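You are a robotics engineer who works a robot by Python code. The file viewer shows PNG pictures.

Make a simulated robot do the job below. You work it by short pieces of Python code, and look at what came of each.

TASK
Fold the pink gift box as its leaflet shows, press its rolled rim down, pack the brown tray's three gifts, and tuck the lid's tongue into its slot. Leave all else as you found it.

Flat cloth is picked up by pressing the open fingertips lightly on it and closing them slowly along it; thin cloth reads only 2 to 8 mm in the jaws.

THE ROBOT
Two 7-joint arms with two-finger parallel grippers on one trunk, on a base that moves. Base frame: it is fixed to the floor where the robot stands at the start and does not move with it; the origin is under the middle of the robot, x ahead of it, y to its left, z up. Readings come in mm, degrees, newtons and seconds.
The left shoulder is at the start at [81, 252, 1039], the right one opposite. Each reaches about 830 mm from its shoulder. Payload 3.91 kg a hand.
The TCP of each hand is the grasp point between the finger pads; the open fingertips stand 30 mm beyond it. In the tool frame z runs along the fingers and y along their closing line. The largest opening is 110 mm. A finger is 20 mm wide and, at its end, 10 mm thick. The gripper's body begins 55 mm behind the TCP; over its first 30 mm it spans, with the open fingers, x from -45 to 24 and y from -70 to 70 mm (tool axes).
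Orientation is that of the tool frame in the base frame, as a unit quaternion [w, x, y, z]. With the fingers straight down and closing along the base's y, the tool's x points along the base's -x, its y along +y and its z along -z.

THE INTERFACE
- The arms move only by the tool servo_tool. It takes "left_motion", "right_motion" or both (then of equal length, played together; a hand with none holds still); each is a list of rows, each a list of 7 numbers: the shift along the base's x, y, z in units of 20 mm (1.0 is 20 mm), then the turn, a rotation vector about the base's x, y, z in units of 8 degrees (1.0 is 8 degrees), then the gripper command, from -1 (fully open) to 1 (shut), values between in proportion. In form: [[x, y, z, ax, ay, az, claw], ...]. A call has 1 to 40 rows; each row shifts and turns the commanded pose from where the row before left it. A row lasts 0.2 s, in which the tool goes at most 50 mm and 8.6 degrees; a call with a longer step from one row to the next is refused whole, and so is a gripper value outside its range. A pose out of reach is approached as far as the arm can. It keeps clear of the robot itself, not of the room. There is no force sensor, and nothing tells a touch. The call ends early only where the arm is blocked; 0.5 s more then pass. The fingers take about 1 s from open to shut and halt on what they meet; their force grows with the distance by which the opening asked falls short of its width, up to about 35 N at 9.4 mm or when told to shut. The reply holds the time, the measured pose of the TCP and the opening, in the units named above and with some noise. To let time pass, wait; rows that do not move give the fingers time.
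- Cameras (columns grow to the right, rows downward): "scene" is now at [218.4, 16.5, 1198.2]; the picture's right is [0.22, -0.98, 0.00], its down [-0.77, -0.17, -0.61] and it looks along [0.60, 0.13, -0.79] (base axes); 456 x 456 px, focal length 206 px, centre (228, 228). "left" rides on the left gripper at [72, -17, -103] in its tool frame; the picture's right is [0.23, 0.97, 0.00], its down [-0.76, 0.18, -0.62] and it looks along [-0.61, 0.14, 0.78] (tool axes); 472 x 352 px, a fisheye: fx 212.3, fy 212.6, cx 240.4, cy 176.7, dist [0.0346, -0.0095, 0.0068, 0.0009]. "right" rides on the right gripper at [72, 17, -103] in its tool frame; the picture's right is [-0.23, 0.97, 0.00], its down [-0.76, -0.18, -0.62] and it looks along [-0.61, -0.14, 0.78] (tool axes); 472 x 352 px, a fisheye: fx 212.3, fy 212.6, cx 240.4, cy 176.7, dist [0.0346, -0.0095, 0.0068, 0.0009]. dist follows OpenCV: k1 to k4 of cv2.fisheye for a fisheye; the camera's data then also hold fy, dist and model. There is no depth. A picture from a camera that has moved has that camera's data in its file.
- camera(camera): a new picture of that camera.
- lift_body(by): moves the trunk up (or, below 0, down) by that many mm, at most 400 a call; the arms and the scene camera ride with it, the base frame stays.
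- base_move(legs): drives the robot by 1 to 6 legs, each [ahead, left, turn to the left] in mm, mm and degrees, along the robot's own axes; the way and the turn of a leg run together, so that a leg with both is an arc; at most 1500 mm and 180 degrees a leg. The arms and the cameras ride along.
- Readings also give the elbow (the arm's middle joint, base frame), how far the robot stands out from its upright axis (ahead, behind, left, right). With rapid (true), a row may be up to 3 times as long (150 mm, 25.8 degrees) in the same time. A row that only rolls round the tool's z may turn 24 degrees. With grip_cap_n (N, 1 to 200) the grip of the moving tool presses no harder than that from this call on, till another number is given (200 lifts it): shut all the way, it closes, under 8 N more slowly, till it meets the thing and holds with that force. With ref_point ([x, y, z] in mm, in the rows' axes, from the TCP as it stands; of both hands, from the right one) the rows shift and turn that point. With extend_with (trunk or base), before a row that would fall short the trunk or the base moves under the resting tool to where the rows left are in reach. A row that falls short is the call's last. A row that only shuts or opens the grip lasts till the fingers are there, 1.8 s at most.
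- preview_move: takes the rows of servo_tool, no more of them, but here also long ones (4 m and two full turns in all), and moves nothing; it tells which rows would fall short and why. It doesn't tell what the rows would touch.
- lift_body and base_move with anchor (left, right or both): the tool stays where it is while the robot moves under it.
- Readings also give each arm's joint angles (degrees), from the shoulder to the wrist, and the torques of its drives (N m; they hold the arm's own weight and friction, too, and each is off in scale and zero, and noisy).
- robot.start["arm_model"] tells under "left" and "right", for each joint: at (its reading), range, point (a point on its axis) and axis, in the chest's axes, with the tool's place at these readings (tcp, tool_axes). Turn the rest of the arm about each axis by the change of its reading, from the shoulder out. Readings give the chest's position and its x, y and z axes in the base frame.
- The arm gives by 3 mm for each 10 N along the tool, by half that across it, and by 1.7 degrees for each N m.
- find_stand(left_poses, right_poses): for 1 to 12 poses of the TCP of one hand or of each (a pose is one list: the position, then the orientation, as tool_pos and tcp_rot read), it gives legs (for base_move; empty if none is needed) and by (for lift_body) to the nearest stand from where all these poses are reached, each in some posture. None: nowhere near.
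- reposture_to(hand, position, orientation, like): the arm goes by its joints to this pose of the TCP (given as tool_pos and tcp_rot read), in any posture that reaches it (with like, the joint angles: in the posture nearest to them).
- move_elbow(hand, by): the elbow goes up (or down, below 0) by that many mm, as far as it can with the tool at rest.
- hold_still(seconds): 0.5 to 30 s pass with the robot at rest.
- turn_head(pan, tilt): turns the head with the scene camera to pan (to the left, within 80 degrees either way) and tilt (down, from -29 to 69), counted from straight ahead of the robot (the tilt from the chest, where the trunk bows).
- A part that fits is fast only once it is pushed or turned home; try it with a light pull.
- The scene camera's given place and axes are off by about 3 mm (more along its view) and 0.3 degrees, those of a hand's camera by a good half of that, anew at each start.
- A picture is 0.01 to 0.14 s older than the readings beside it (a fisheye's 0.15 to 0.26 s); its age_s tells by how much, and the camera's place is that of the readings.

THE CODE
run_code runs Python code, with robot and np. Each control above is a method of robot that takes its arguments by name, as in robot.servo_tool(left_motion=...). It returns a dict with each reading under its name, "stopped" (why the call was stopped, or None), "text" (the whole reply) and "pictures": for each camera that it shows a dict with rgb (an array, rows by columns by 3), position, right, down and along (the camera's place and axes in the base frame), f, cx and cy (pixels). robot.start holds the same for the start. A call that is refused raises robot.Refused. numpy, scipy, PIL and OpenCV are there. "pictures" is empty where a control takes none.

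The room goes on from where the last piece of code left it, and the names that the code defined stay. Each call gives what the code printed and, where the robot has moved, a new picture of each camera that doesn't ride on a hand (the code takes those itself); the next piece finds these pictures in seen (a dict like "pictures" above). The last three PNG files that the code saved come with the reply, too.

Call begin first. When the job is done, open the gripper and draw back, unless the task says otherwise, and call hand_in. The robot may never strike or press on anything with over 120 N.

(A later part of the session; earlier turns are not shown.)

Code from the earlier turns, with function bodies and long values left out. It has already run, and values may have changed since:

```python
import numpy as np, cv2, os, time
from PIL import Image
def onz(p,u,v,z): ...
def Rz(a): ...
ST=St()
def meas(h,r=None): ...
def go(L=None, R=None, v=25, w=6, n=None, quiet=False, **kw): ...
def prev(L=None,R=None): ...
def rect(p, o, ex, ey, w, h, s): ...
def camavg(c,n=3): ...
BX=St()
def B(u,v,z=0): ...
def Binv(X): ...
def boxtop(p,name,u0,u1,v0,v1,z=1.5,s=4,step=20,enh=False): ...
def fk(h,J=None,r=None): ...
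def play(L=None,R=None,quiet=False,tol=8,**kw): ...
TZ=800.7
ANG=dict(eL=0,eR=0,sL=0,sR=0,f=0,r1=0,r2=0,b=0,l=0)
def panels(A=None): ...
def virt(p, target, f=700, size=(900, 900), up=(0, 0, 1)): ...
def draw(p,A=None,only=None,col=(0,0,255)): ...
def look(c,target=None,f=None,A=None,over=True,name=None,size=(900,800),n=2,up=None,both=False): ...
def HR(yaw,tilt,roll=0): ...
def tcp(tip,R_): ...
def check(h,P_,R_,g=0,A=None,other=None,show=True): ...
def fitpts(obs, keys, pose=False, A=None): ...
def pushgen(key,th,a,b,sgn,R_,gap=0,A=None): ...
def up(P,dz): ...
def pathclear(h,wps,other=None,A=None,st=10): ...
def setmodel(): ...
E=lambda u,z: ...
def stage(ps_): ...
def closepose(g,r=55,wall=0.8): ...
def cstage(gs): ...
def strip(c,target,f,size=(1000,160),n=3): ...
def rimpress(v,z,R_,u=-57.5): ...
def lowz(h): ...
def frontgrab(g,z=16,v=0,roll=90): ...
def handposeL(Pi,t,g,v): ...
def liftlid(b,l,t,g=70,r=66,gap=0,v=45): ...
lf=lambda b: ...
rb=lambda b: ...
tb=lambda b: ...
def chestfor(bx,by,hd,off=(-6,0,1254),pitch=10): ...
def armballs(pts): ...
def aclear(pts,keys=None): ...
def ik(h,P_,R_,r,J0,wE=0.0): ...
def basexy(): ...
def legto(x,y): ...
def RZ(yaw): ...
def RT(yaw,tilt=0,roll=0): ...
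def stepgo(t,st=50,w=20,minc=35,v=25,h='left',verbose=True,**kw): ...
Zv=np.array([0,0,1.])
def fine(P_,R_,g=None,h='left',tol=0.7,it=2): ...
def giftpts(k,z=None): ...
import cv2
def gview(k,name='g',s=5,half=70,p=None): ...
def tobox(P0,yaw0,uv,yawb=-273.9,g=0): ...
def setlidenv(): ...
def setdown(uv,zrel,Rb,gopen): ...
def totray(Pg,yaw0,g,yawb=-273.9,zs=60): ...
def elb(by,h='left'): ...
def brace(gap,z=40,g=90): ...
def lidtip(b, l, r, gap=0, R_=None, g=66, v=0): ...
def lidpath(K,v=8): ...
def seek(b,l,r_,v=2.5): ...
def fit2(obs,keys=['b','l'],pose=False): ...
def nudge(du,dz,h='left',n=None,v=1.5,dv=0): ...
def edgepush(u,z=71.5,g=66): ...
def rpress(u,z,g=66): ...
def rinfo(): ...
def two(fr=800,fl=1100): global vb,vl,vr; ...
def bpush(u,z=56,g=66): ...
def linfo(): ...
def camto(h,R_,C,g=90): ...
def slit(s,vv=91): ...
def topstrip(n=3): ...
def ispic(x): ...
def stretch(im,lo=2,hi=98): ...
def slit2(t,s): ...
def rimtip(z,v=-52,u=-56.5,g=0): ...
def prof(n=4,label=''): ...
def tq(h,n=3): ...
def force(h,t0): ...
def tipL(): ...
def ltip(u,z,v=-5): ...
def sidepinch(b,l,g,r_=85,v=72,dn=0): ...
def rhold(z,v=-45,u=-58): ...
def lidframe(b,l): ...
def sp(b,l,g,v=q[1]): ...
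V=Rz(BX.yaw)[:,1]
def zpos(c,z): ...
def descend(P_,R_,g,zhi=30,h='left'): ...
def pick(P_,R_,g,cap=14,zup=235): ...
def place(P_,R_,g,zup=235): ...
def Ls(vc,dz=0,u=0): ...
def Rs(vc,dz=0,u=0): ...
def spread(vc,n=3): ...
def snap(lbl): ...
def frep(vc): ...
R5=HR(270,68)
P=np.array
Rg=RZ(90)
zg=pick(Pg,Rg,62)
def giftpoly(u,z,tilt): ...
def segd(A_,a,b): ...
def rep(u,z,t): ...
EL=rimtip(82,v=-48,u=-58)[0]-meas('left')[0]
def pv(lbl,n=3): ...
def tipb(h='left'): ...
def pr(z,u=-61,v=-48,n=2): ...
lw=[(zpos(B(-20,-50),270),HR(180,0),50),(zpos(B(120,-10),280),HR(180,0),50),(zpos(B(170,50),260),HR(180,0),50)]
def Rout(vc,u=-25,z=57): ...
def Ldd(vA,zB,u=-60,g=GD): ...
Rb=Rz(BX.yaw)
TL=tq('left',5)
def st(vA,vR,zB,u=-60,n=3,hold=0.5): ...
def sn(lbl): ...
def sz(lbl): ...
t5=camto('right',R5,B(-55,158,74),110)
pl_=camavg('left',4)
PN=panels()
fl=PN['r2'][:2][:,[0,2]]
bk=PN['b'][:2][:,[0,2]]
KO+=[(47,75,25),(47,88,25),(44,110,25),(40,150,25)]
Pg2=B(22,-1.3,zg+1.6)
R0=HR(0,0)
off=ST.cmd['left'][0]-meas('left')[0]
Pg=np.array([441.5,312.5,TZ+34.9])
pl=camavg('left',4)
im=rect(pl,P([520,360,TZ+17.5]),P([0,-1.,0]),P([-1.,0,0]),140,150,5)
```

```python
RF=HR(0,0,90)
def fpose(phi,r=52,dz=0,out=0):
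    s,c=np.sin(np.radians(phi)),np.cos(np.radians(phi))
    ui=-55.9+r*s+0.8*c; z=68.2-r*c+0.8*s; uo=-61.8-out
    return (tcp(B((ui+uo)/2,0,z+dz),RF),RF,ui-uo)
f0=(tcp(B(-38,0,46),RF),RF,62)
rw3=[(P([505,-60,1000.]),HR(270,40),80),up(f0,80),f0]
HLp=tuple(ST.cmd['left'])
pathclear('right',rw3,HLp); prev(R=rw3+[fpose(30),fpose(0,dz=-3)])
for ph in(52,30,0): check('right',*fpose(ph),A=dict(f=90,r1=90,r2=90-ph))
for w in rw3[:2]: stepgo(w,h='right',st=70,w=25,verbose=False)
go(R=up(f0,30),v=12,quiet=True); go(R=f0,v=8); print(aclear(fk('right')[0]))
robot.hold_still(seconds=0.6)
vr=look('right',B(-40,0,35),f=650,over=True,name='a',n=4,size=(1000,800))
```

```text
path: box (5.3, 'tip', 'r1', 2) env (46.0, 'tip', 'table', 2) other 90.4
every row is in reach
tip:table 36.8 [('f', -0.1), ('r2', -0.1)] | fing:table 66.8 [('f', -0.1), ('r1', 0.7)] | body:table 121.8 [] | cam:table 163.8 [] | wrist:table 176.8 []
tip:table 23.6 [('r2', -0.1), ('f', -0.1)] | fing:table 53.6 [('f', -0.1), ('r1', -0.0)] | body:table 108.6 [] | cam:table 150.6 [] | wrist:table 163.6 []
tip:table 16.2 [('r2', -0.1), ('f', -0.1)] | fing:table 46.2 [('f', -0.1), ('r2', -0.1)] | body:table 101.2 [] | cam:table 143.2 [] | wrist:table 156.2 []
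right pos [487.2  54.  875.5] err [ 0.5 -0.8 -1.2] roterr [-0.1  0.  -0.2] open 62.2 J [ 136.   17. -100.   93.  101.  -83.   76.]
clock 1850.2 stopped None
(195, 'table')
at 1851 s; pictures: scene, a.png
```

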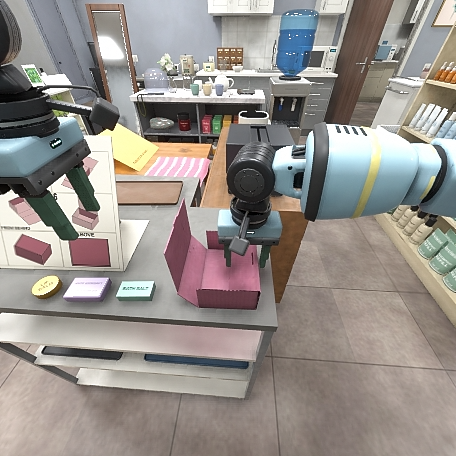

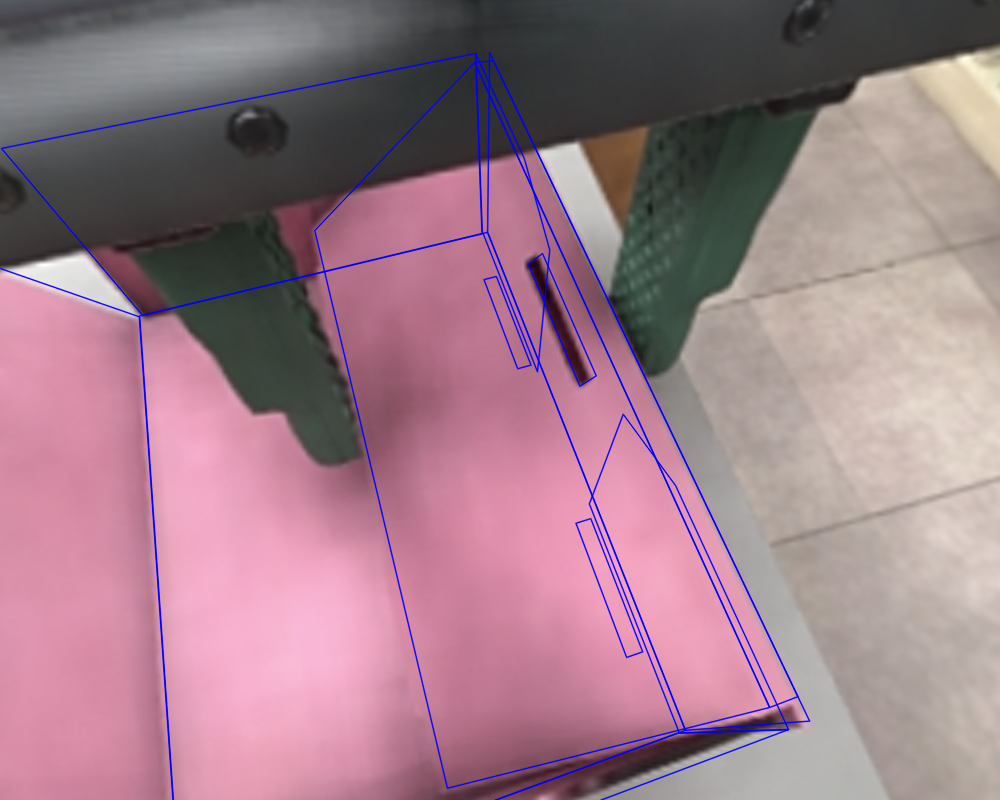

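```python
oR=f0[0]-meas('right')[0]; print(oR); TR=tq('right',4)
def fstage(phis,dz=0,**kw):
    W_=[]; a=tuple(ST.cmd['right'])
    for ph in phis:
        t=fpose(ph,dz=dz); t=(t[0]+oR,t[1],t[2]); W_+=[((a[0]+t[0])/2,t[1],t[2]),t]; a=t
    W_.append(t)
    play(R=W_,quiet=True,tol=12,**kw); e=Rb.T@(meas('right')[0]-t[0]+oR)
    print(ph,'err',np.round(e,1),'g',round(t[2],1),'open',meas('right')[2],'F',np.round(Rb.T@force('right',TR)[:3],1))
Rb=Rz(BX.yaw)
def sr_(lbl):
    a=virt(camavg('right',2),B(-45,35,35),520,(620,520),(0,0,1))['rgb']; im=np.ascontiguousarray(a); cv2.putText(im,lbl,(5,510),0,0.7,(255,255,0),2); return im
ims=[]
fstage([54],dz=1,grip_cap_n=200); ims.append(sr_('54'))
fstage([48,42]); ims.append(sr_('42'))
fstage([36,30]); ims.append(sr_('30'))
fstage([24,19]); ims.append(sr_('19'))
Image.fromarray(np.vstack([np.hstack(ims[:2]),np.hstack(ims[2:])])).save('a.png')
```

```text
[-0.5  0.8  1.2]
54 err [0.7 0.4 1.1] g 48.4 open 48.3 F [-0.7  0.1 -0.1]
42 err [0.9 0.5 0.1] g 41.3 open 41.2 F [-1.   0.7  0.4]
30 err [ 1.7 -0.6  1.4] g 32.6 open 32.3 F [-0.2  0.6 -0.3]
19 err [1.  0.1 0.1] g 23.6 open 23.5 F [-0.3  0.9 -0.4]
at 1855 s; pictures: scene, a.png
```

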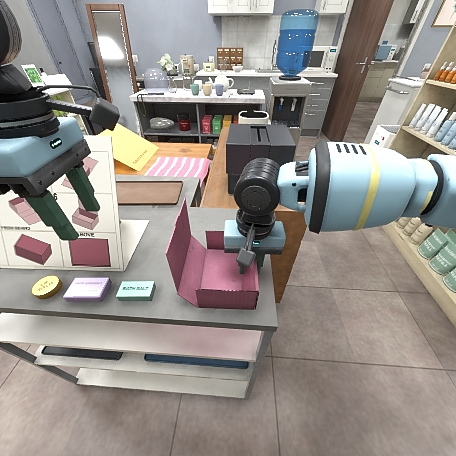

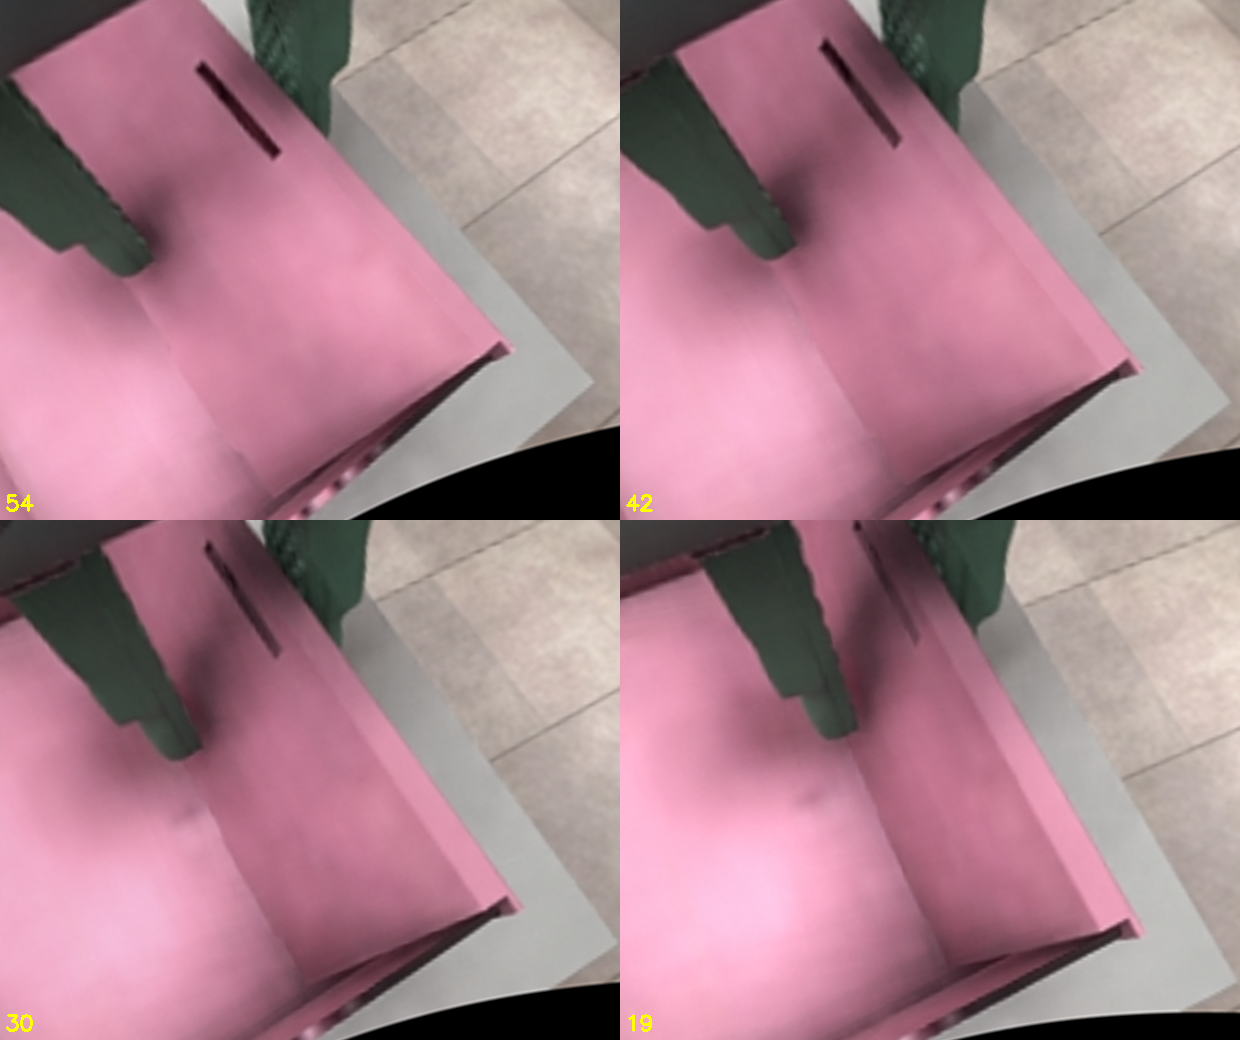

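```python
t12=fpose(11); t0_=fpose(0,dz=-1.0)
W_=[(t12[0]+oR,RF,t12[2])]*2+[((t12[0]+t0_[0])/2+oR,RF,8)]+[(t0_[0]+oR,RF,0)]*5
play(R=W_,quiet=True,tol=12,grip_cap_n=20)
print('open',meas('right')[2],'err',np.round(Rb.T@(meas('right')[0]-t0_[0]),1),'F',np.round(Rb.T@force('right',TR)[:3],1))
im=virt(camavg('right',4),B(-50,45,35),700,(900,800),(0,0,1))['rgb']; Image.fromarray(im).save('a.png')
```

```text
open 12.5 err [ 3.1 -0.1  3.6] F [-2.   0.2 -9.1]
at 1857 s; pictures: scene, a.png
```

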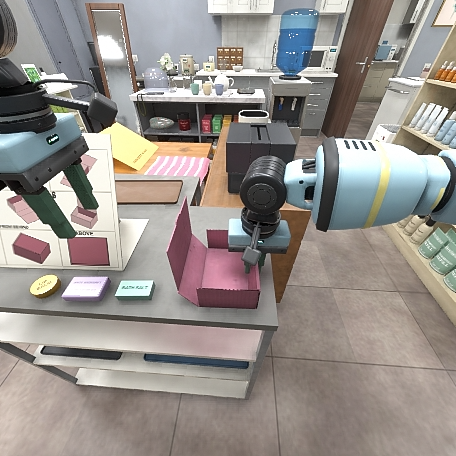

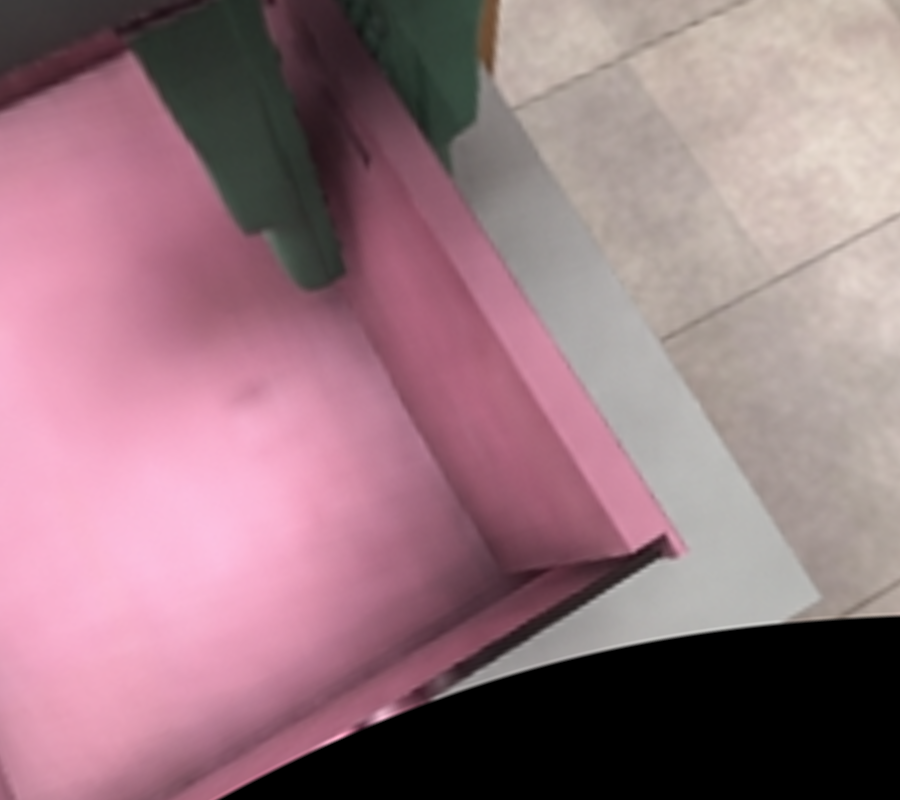

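```python
def pin(g,z,uc): return (tcp(B(uc,0,z),RF)+oR,RF,g)
def prep(): print('open',meas('right')[2],'tip',tipb('right'),'F',np.round(Rb.T@force('right',TR)[:3],1))
play(R=[pin(18,17,-55)]*2+[pin(18,12,-55),pin(18,9,-55),pin(18,9,-55)],quiet=True,tol=12,grip_cap_n=30); prep()
play(R=[pin(0,9,-56),pin(0,9,-57),pin(0,9.3,-58),pin(0,9.5,-58),pin(0,9.5,-58)],quiet=True,tol=12); prep()
im=virt(camavg('right',4),B(-50,45,35),700,(900,800),(0,0,1))['rgb']; Image.fromarray(im).save('a.png')
```

```text
open 26.8 tip [-53.4  -0.6   8.6] F [0.9 0.  0.3]
open 6.0 tip [-56.   -0.7  10. ] F [0.8 0.  1.1]
at 1861 s; pictures: scene, a.png
```

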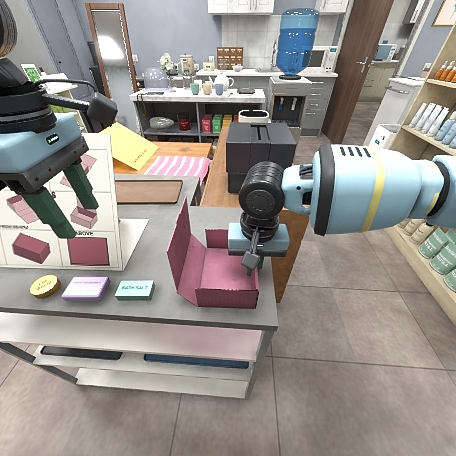

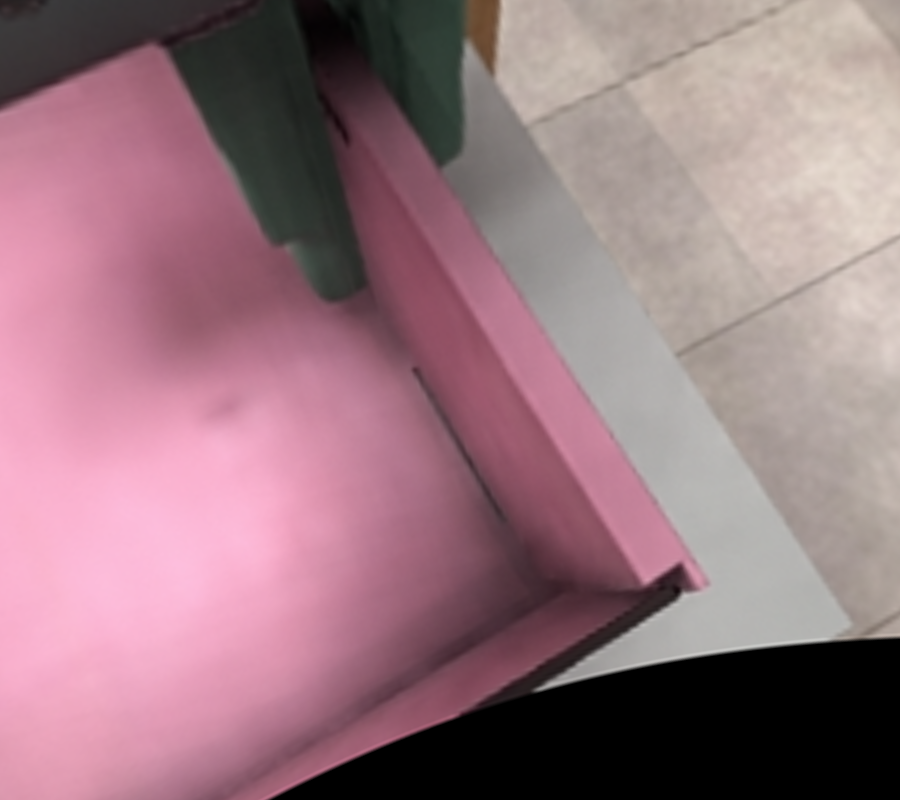

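```python
def sf(lbl,n=3):
    a=virt(camavg('right',n),B(-54,48,25),900,(620,620),(0,0,1))['rgb']; im=np.ascontiguousarray(a); cv2.putText(im,lbl,(5,610),0,0.7,(255,255,0),2); return im
ims=[sf('30N')]
c=ST.cmd['right']
play(R=[(c[0],RF,0)]*5,quiet=True,grip_cap_n=8); prep(); ims.append(sf('8N'))
play(R=[(c[0],RF,0)]*5,quiet=True,grip_cap_n=2); prep(); ims.append(sf('2N'))
play(R=[(c[0],RF,12)]*3+[(c[0],RF,24)]*3,quiet=True,grip_cap_n=200); robot.hold_still(seconds=1.5); prep(); ims.append(sf('open'))
Image.fromarray(np.vstack([np.hstack(ims[:2]),np.hstack(ims[2:])])).save('a.png')
```

```text
open 6.4 tip [-55.9  -0.8  10. ] F [1.2 0.1 0.3]
open 6.5 tip [-56.   -0.8   9.9] F [0.4 0.5 0.7]
open 23.5 tip [-55.9  -0.7   9.9] F [0.3 0.3 0.3]
at 1866 s; pictures: scene, a.png
```

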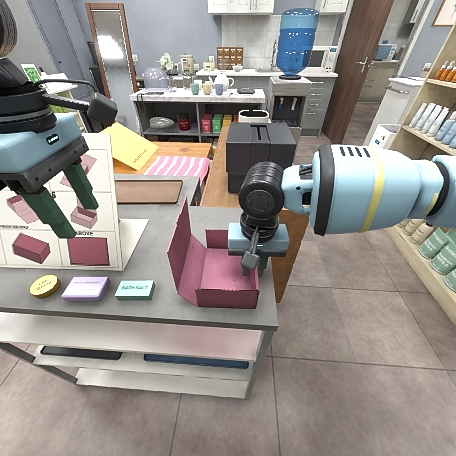

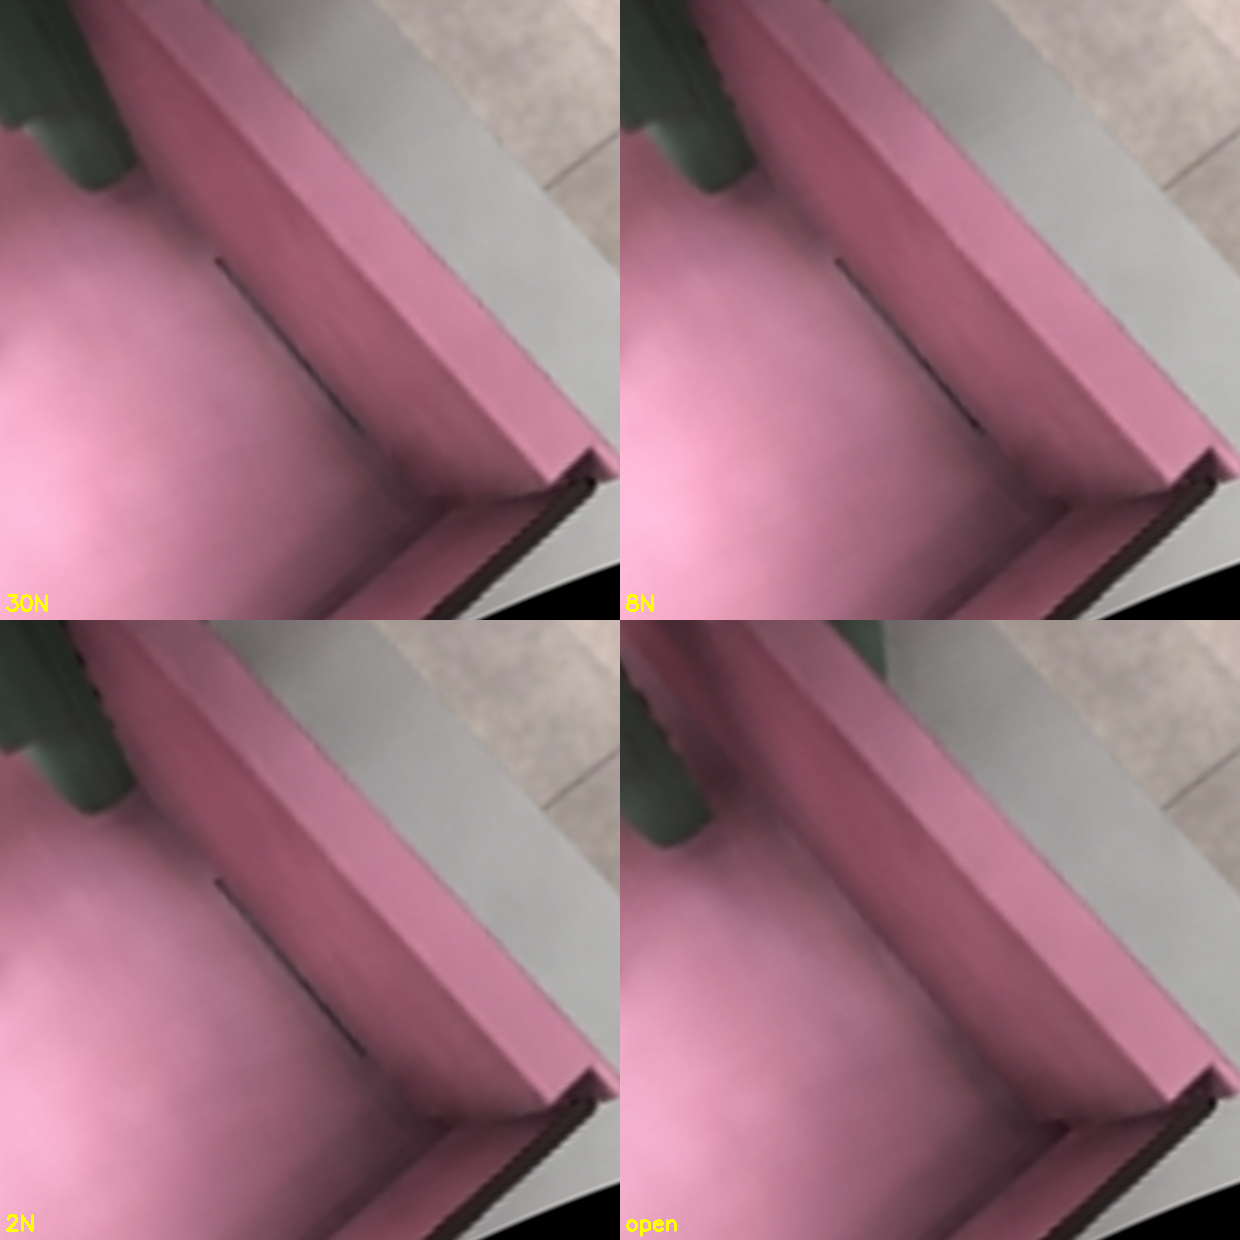

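```python
c=ST.cmd['right']; go(R=(c[0]+75*Zv,RF,30),v=12,quiet=True)
go(R=(B(-20,0,150),RF,100),v=15,quiet=True); robot.hold_still(seconds=0.7)
ANG.update(f=90,r1=90,r2=90)
vr=look('right',B(-20,0,20),f=800,over=False,name='a',n=5,size=(1000,900),up=-V)
Image.fromarray(draw(vr)).save('b.png')
```

```text
at 1870 s; pictures: scene, a.png, b.png
```

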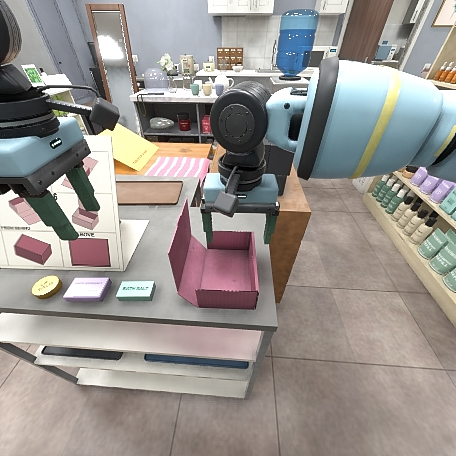

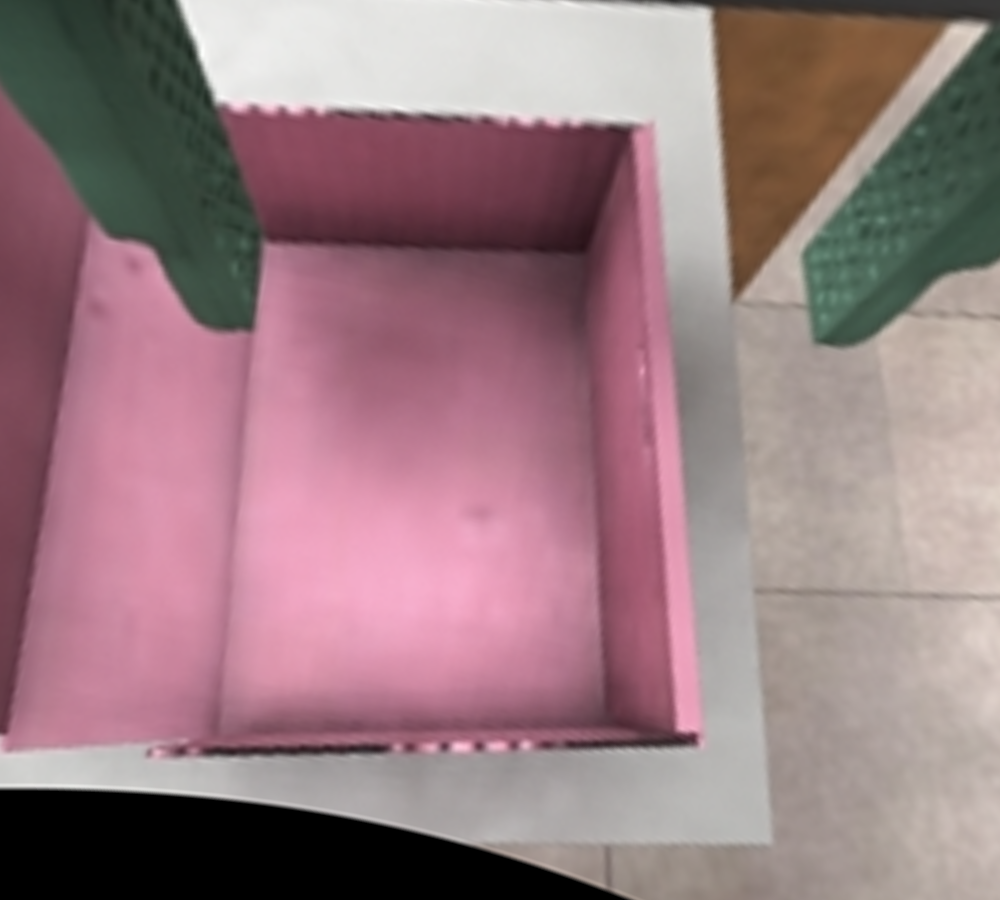

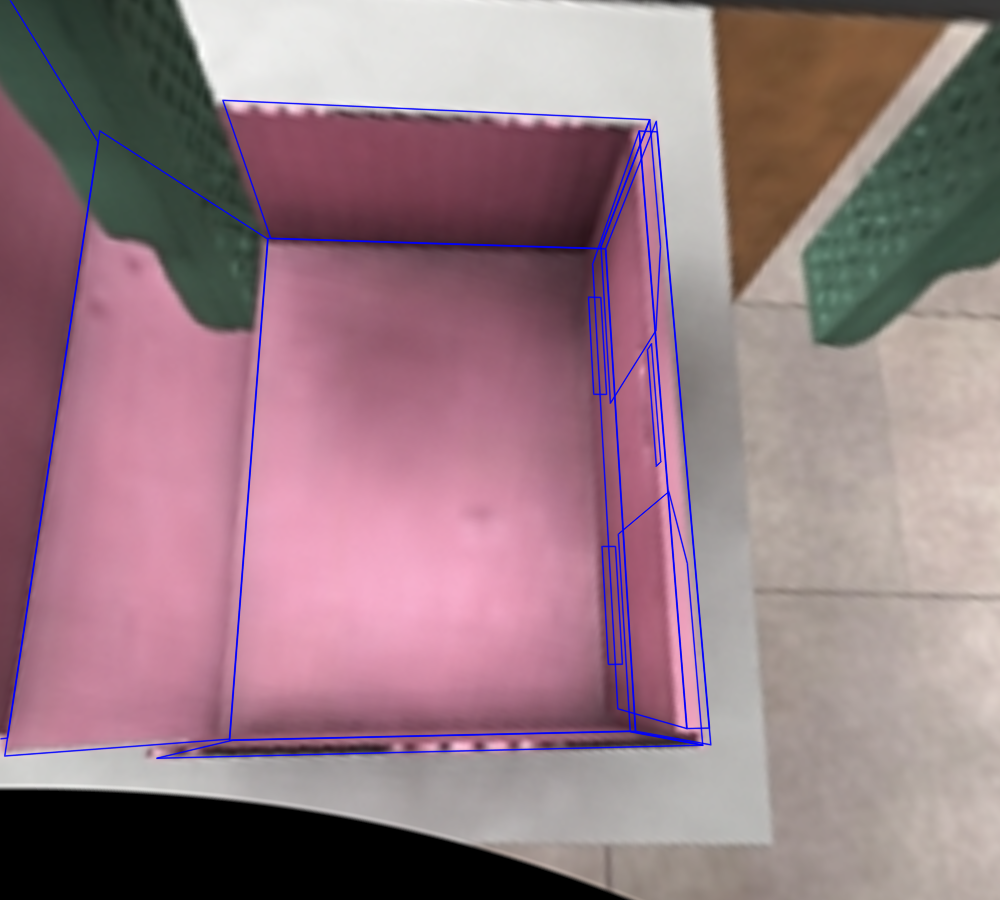

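```python
obs=[(vr,P((148,753.)),'sL',2),(vr,P((652,124.)),'f',2),(vr,P((702,744.)),'f',1),(vr,P((220,735.)),'b',0),(vr,P((5,749.)),'b',1),(vr,P((262,241.)),'b',3)]
fitpts(obs,['b'],pose=True)
print('foot',np.round(Binv(onz(vr,604,700,TZ+1.6)),1),np.round(Binv(onz(vr,586,300,TZ+1.6)),1))
t5=camto('right',R5,B(-57,158,74),110)
for w in [(B(-70,50,200),HR(270,50),110),up(t5,45)]: stepgo(w,h='right',st=70,w=25,verbose=False)
go(R=t5,v=10,quiet=True); robot.hold_still(seconds=0.7)
p=camavg('right',5); print(Binv(p['position']))
v5=virt(p,B(-35,80,55),800,(1100,800),(0,0,1)); Image.fromarray(v5['rgb']).save('a.png')
Image.fromarray(prof(5,'seated')).resize((960,660)).save('b.png')
```

```text
{'b': 59.4} [488.5  94.3  87.5] res mm [-0.6  0.3  0.1 -1.1 -0.3  0.2  0.6  0.3 -0.   0.7  0.8 -1.5]
foot [-53.9  73.1   1.6] [-54.  -60.8   1.6]
[-53.2 157.4  75.2]
at 1877 s; pictures: scene, a.png, b.png
```

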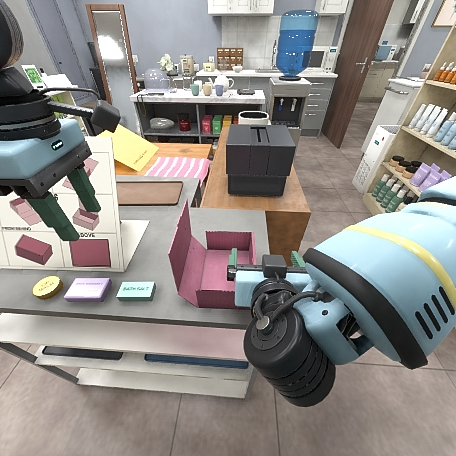

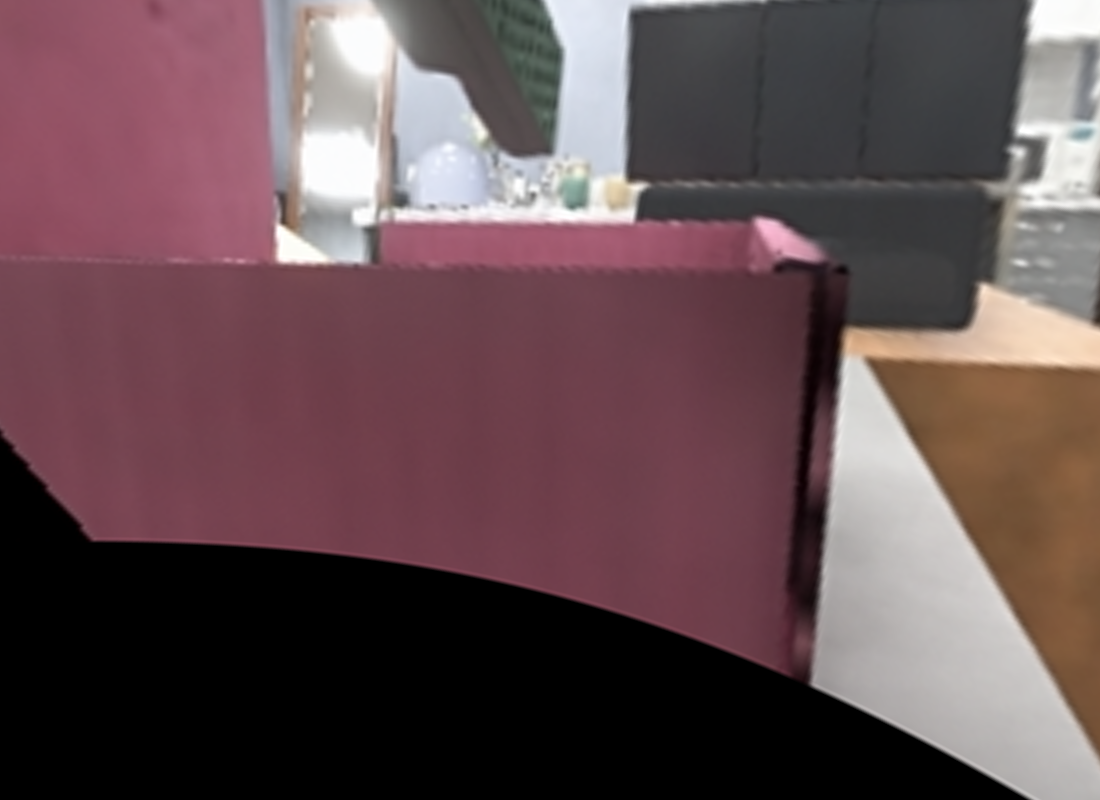

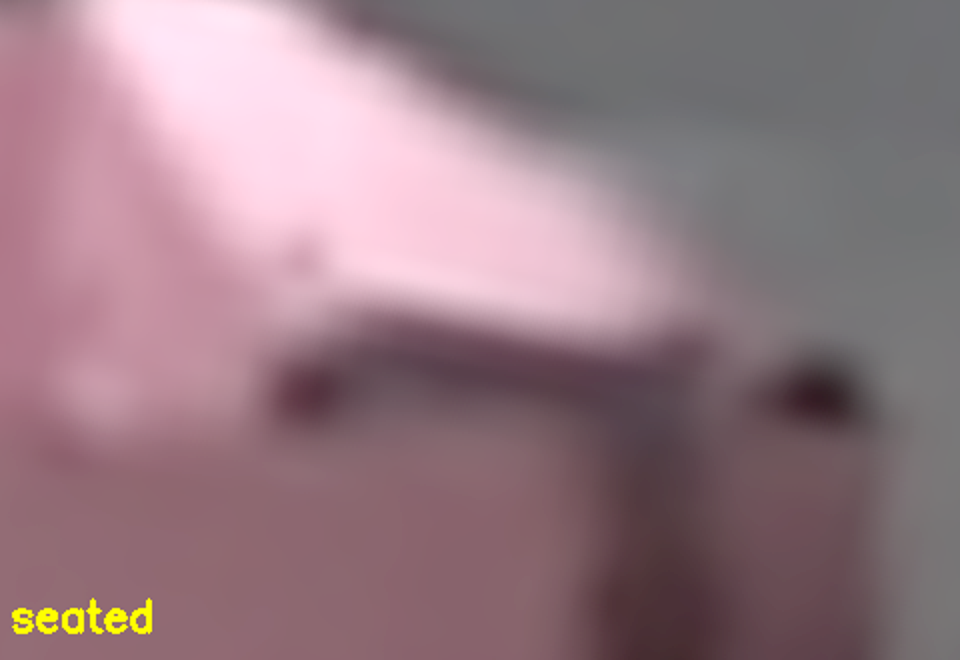

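```python
stepgo((lw[2][0],HR(300,0),0),st=80,w=30,verbose=False); stepgo((lw[2][0],HR(240,0),0),st=80,w=30,verbose=False)
lw3=[(lw[2][0],HR(180,0),0),(lw[1][0],HR(180,0),0),(lw[0][0],HR(180,0),0),rimtip(200,v=-55,u=-50),rimtip(100,v=-48,u=-57)]
pathclear('left',lw3,t5)
for w in lw3: stepgo(w,st=80,w=30,verbose=False)
go(L=rimtip(80,v=-48,u=-57.5),v=8,quiet=True); robot.hold_still(seconds=0.4)
EL=rimtip(80,v=-48,u=-57.5)[0]-meas('left')[0]; print(EL,aclear(fk('left')[0]))
TL=tq('left',5)
def pr(z,u=-57.5,v=-48,n=2,hold=0.5):
    t=rimtip(z,v=v,u=u); go(L=(t[0]+EL,t[1],0),n=n,quiet=True,tol=25); robot.hold_still(seconds=hold)
    F=Rz(BX.yaw).T@force('left',TL)[:3]; print(z,u,'tip',tipb(),'F',np.round(F,1)); return prof(3,f'{z} F{F[2]:.0f}')
ims=[pr(z) for z in(73,69,65,61)]
Image.fromarray(np.vstack([np.hstack(ims[:2]),np.hstack(ims[2:])])).save('a.png')
Image.fromarray(pv('61')).save('b.png')
```

```text
path: box (23.3, 'cam', 'l', 4) env (97.4, 'tip', 'table', 4) other 48.7
Traceback (most recent call last):
  File "code231", line 5, in <module>
    go(L=rimtip(80,v=-48,u=-57.5),v=8,quiet=True); robot.hold_still(seconds=0.4)
                                                   ~~~~~~~~~~~~~~~~^^^^^^^^^^^^^
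Refused: 0.4 is not a number from 0.5 to 30
at 1893 s; pictures: scene
```

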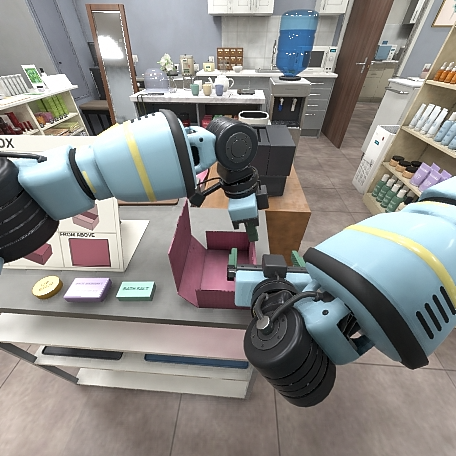

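```python
robot.hold_still(seconds=0.5)
check('left',*rimtip(69,v=-48,u=-57.5),other=t5)
EL=rimtip(80,v=-48,u=-57.5)[0]-meas('left')[0]; print(EL,aclear(fk('left')[0]))
TL=tq('left',5)
def pr(z,u=-57.5,v=-48,n=2,hold=0.5):
    t=rimtip(z,v=v,u=u); go(L=(t[0]+EL,t[1],0),n=n,quiet=True,tol=25); robot.hold_still(seconds=hold)
    F=Rz(BX.yaw).T@force('left',TL)[:3]; print(z,u,'tip',tipb(),'F',np.round(F,1)); return prof(3,f'{z} F{F[2]:.0f}')
ims=[pr(z) for z in(73,69,65,61)]
Image.fromarray(np.vstack([np.hstack(ims[:2]),np.hstack(ims[2:])])).save('a.png')
Image.fromarray(pv('61')).save('b.png')
```

```text
tip:table 66.4 [('r1', -0.3), ('r2', -0.3)] | fing:table 95.4 [('r1', 29.4), ('r2', 29.4)] | body:table 144.6 [] | cam:table 164.2 [('l', 4.8)] | wrist:table 194.4 [] | other 35.4
[2.2 0.3 0.4] (116, 'leaf')
73 -57.5 tip [-58.2 -47.7  73.9] F [-1.7 -0.8 -0.4]
69 -57.5 tip [-57.3 -46.2  69.3] F [ 0.1  0.6 -0. ]
65 -57.5 tip [-57.5 -47.2  68.3] F [-0.7 -0.2 -7.7]
61 -57.5 tip [-58.1 -47.3  68. ] F [ -0.5   0.5 -13.4]
at 1898 s; pictures: scene, a.png, b.png
```

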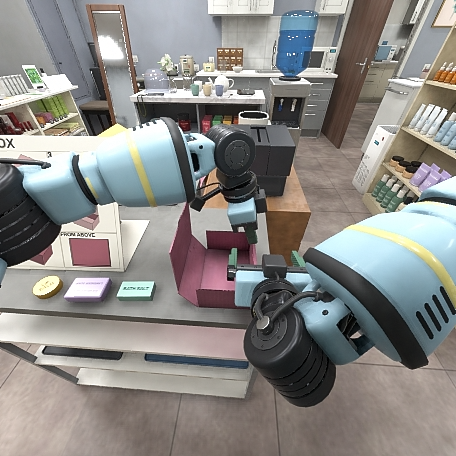

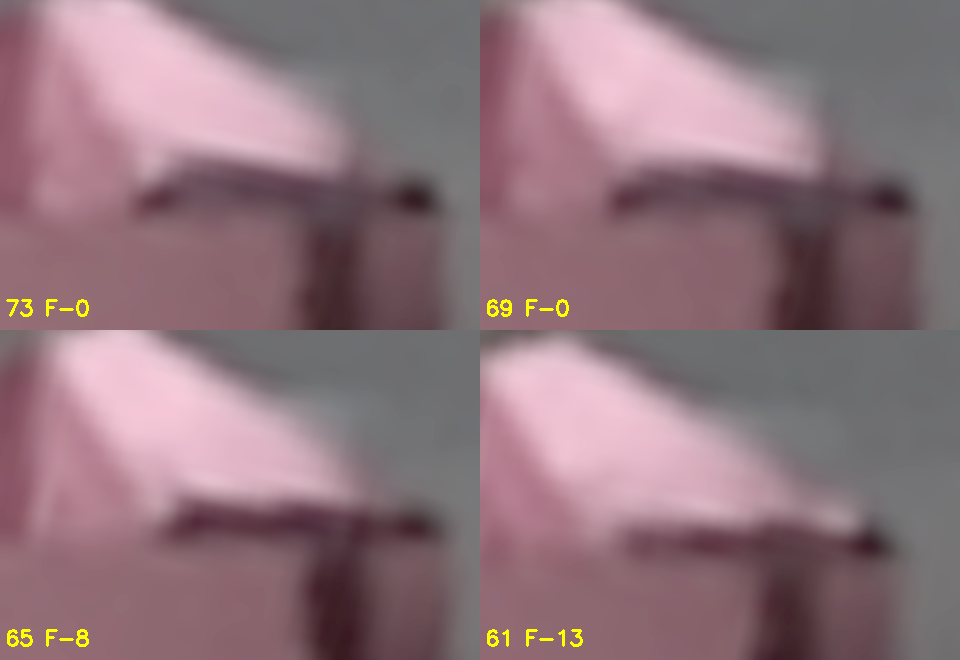

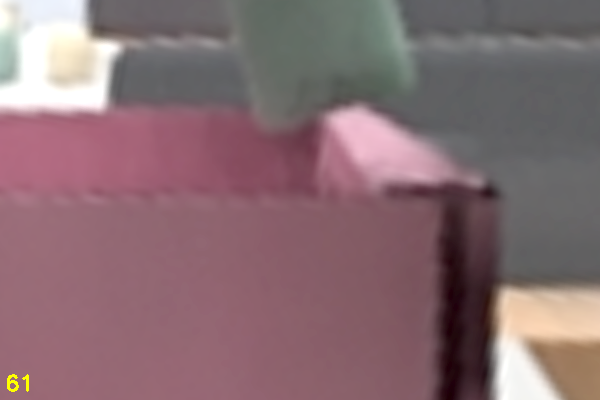

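```python
ims=[pr(56,u=-57),pr(51,u=-56.5,hold=12)]
ims.append(pr(66,n=4)); ims.append(pr(80,n=4,hold=1)); 
robot.hold_still(seconds=20); ims.append(prof(4,'free 20s'))
robot.hold_still(seconds=25); ims.append(prof(4,'free 45s'))
Image.fromarray(np.vstack([np.hstack(ims[:3]),np.hstack(ims[3:])])).save('a.png')
```

```text
56 -57 tip [-57.2 -47.7  68.6] F [ -0.2   0.5 -20.4]
51 -56.5 tip [-57.6 -48.9  68.8] F [ -0.5  -0.3 -28.7]
66 -57.5 tip [-56.9 -48.3  68.6] F [-1.6 -0.4 -2.9]
80 -57.5 tip [-56.6 -46.9  80.3] F [0.1 0.1 0.8]
at 1960 s; pictures: scene, a.png
```

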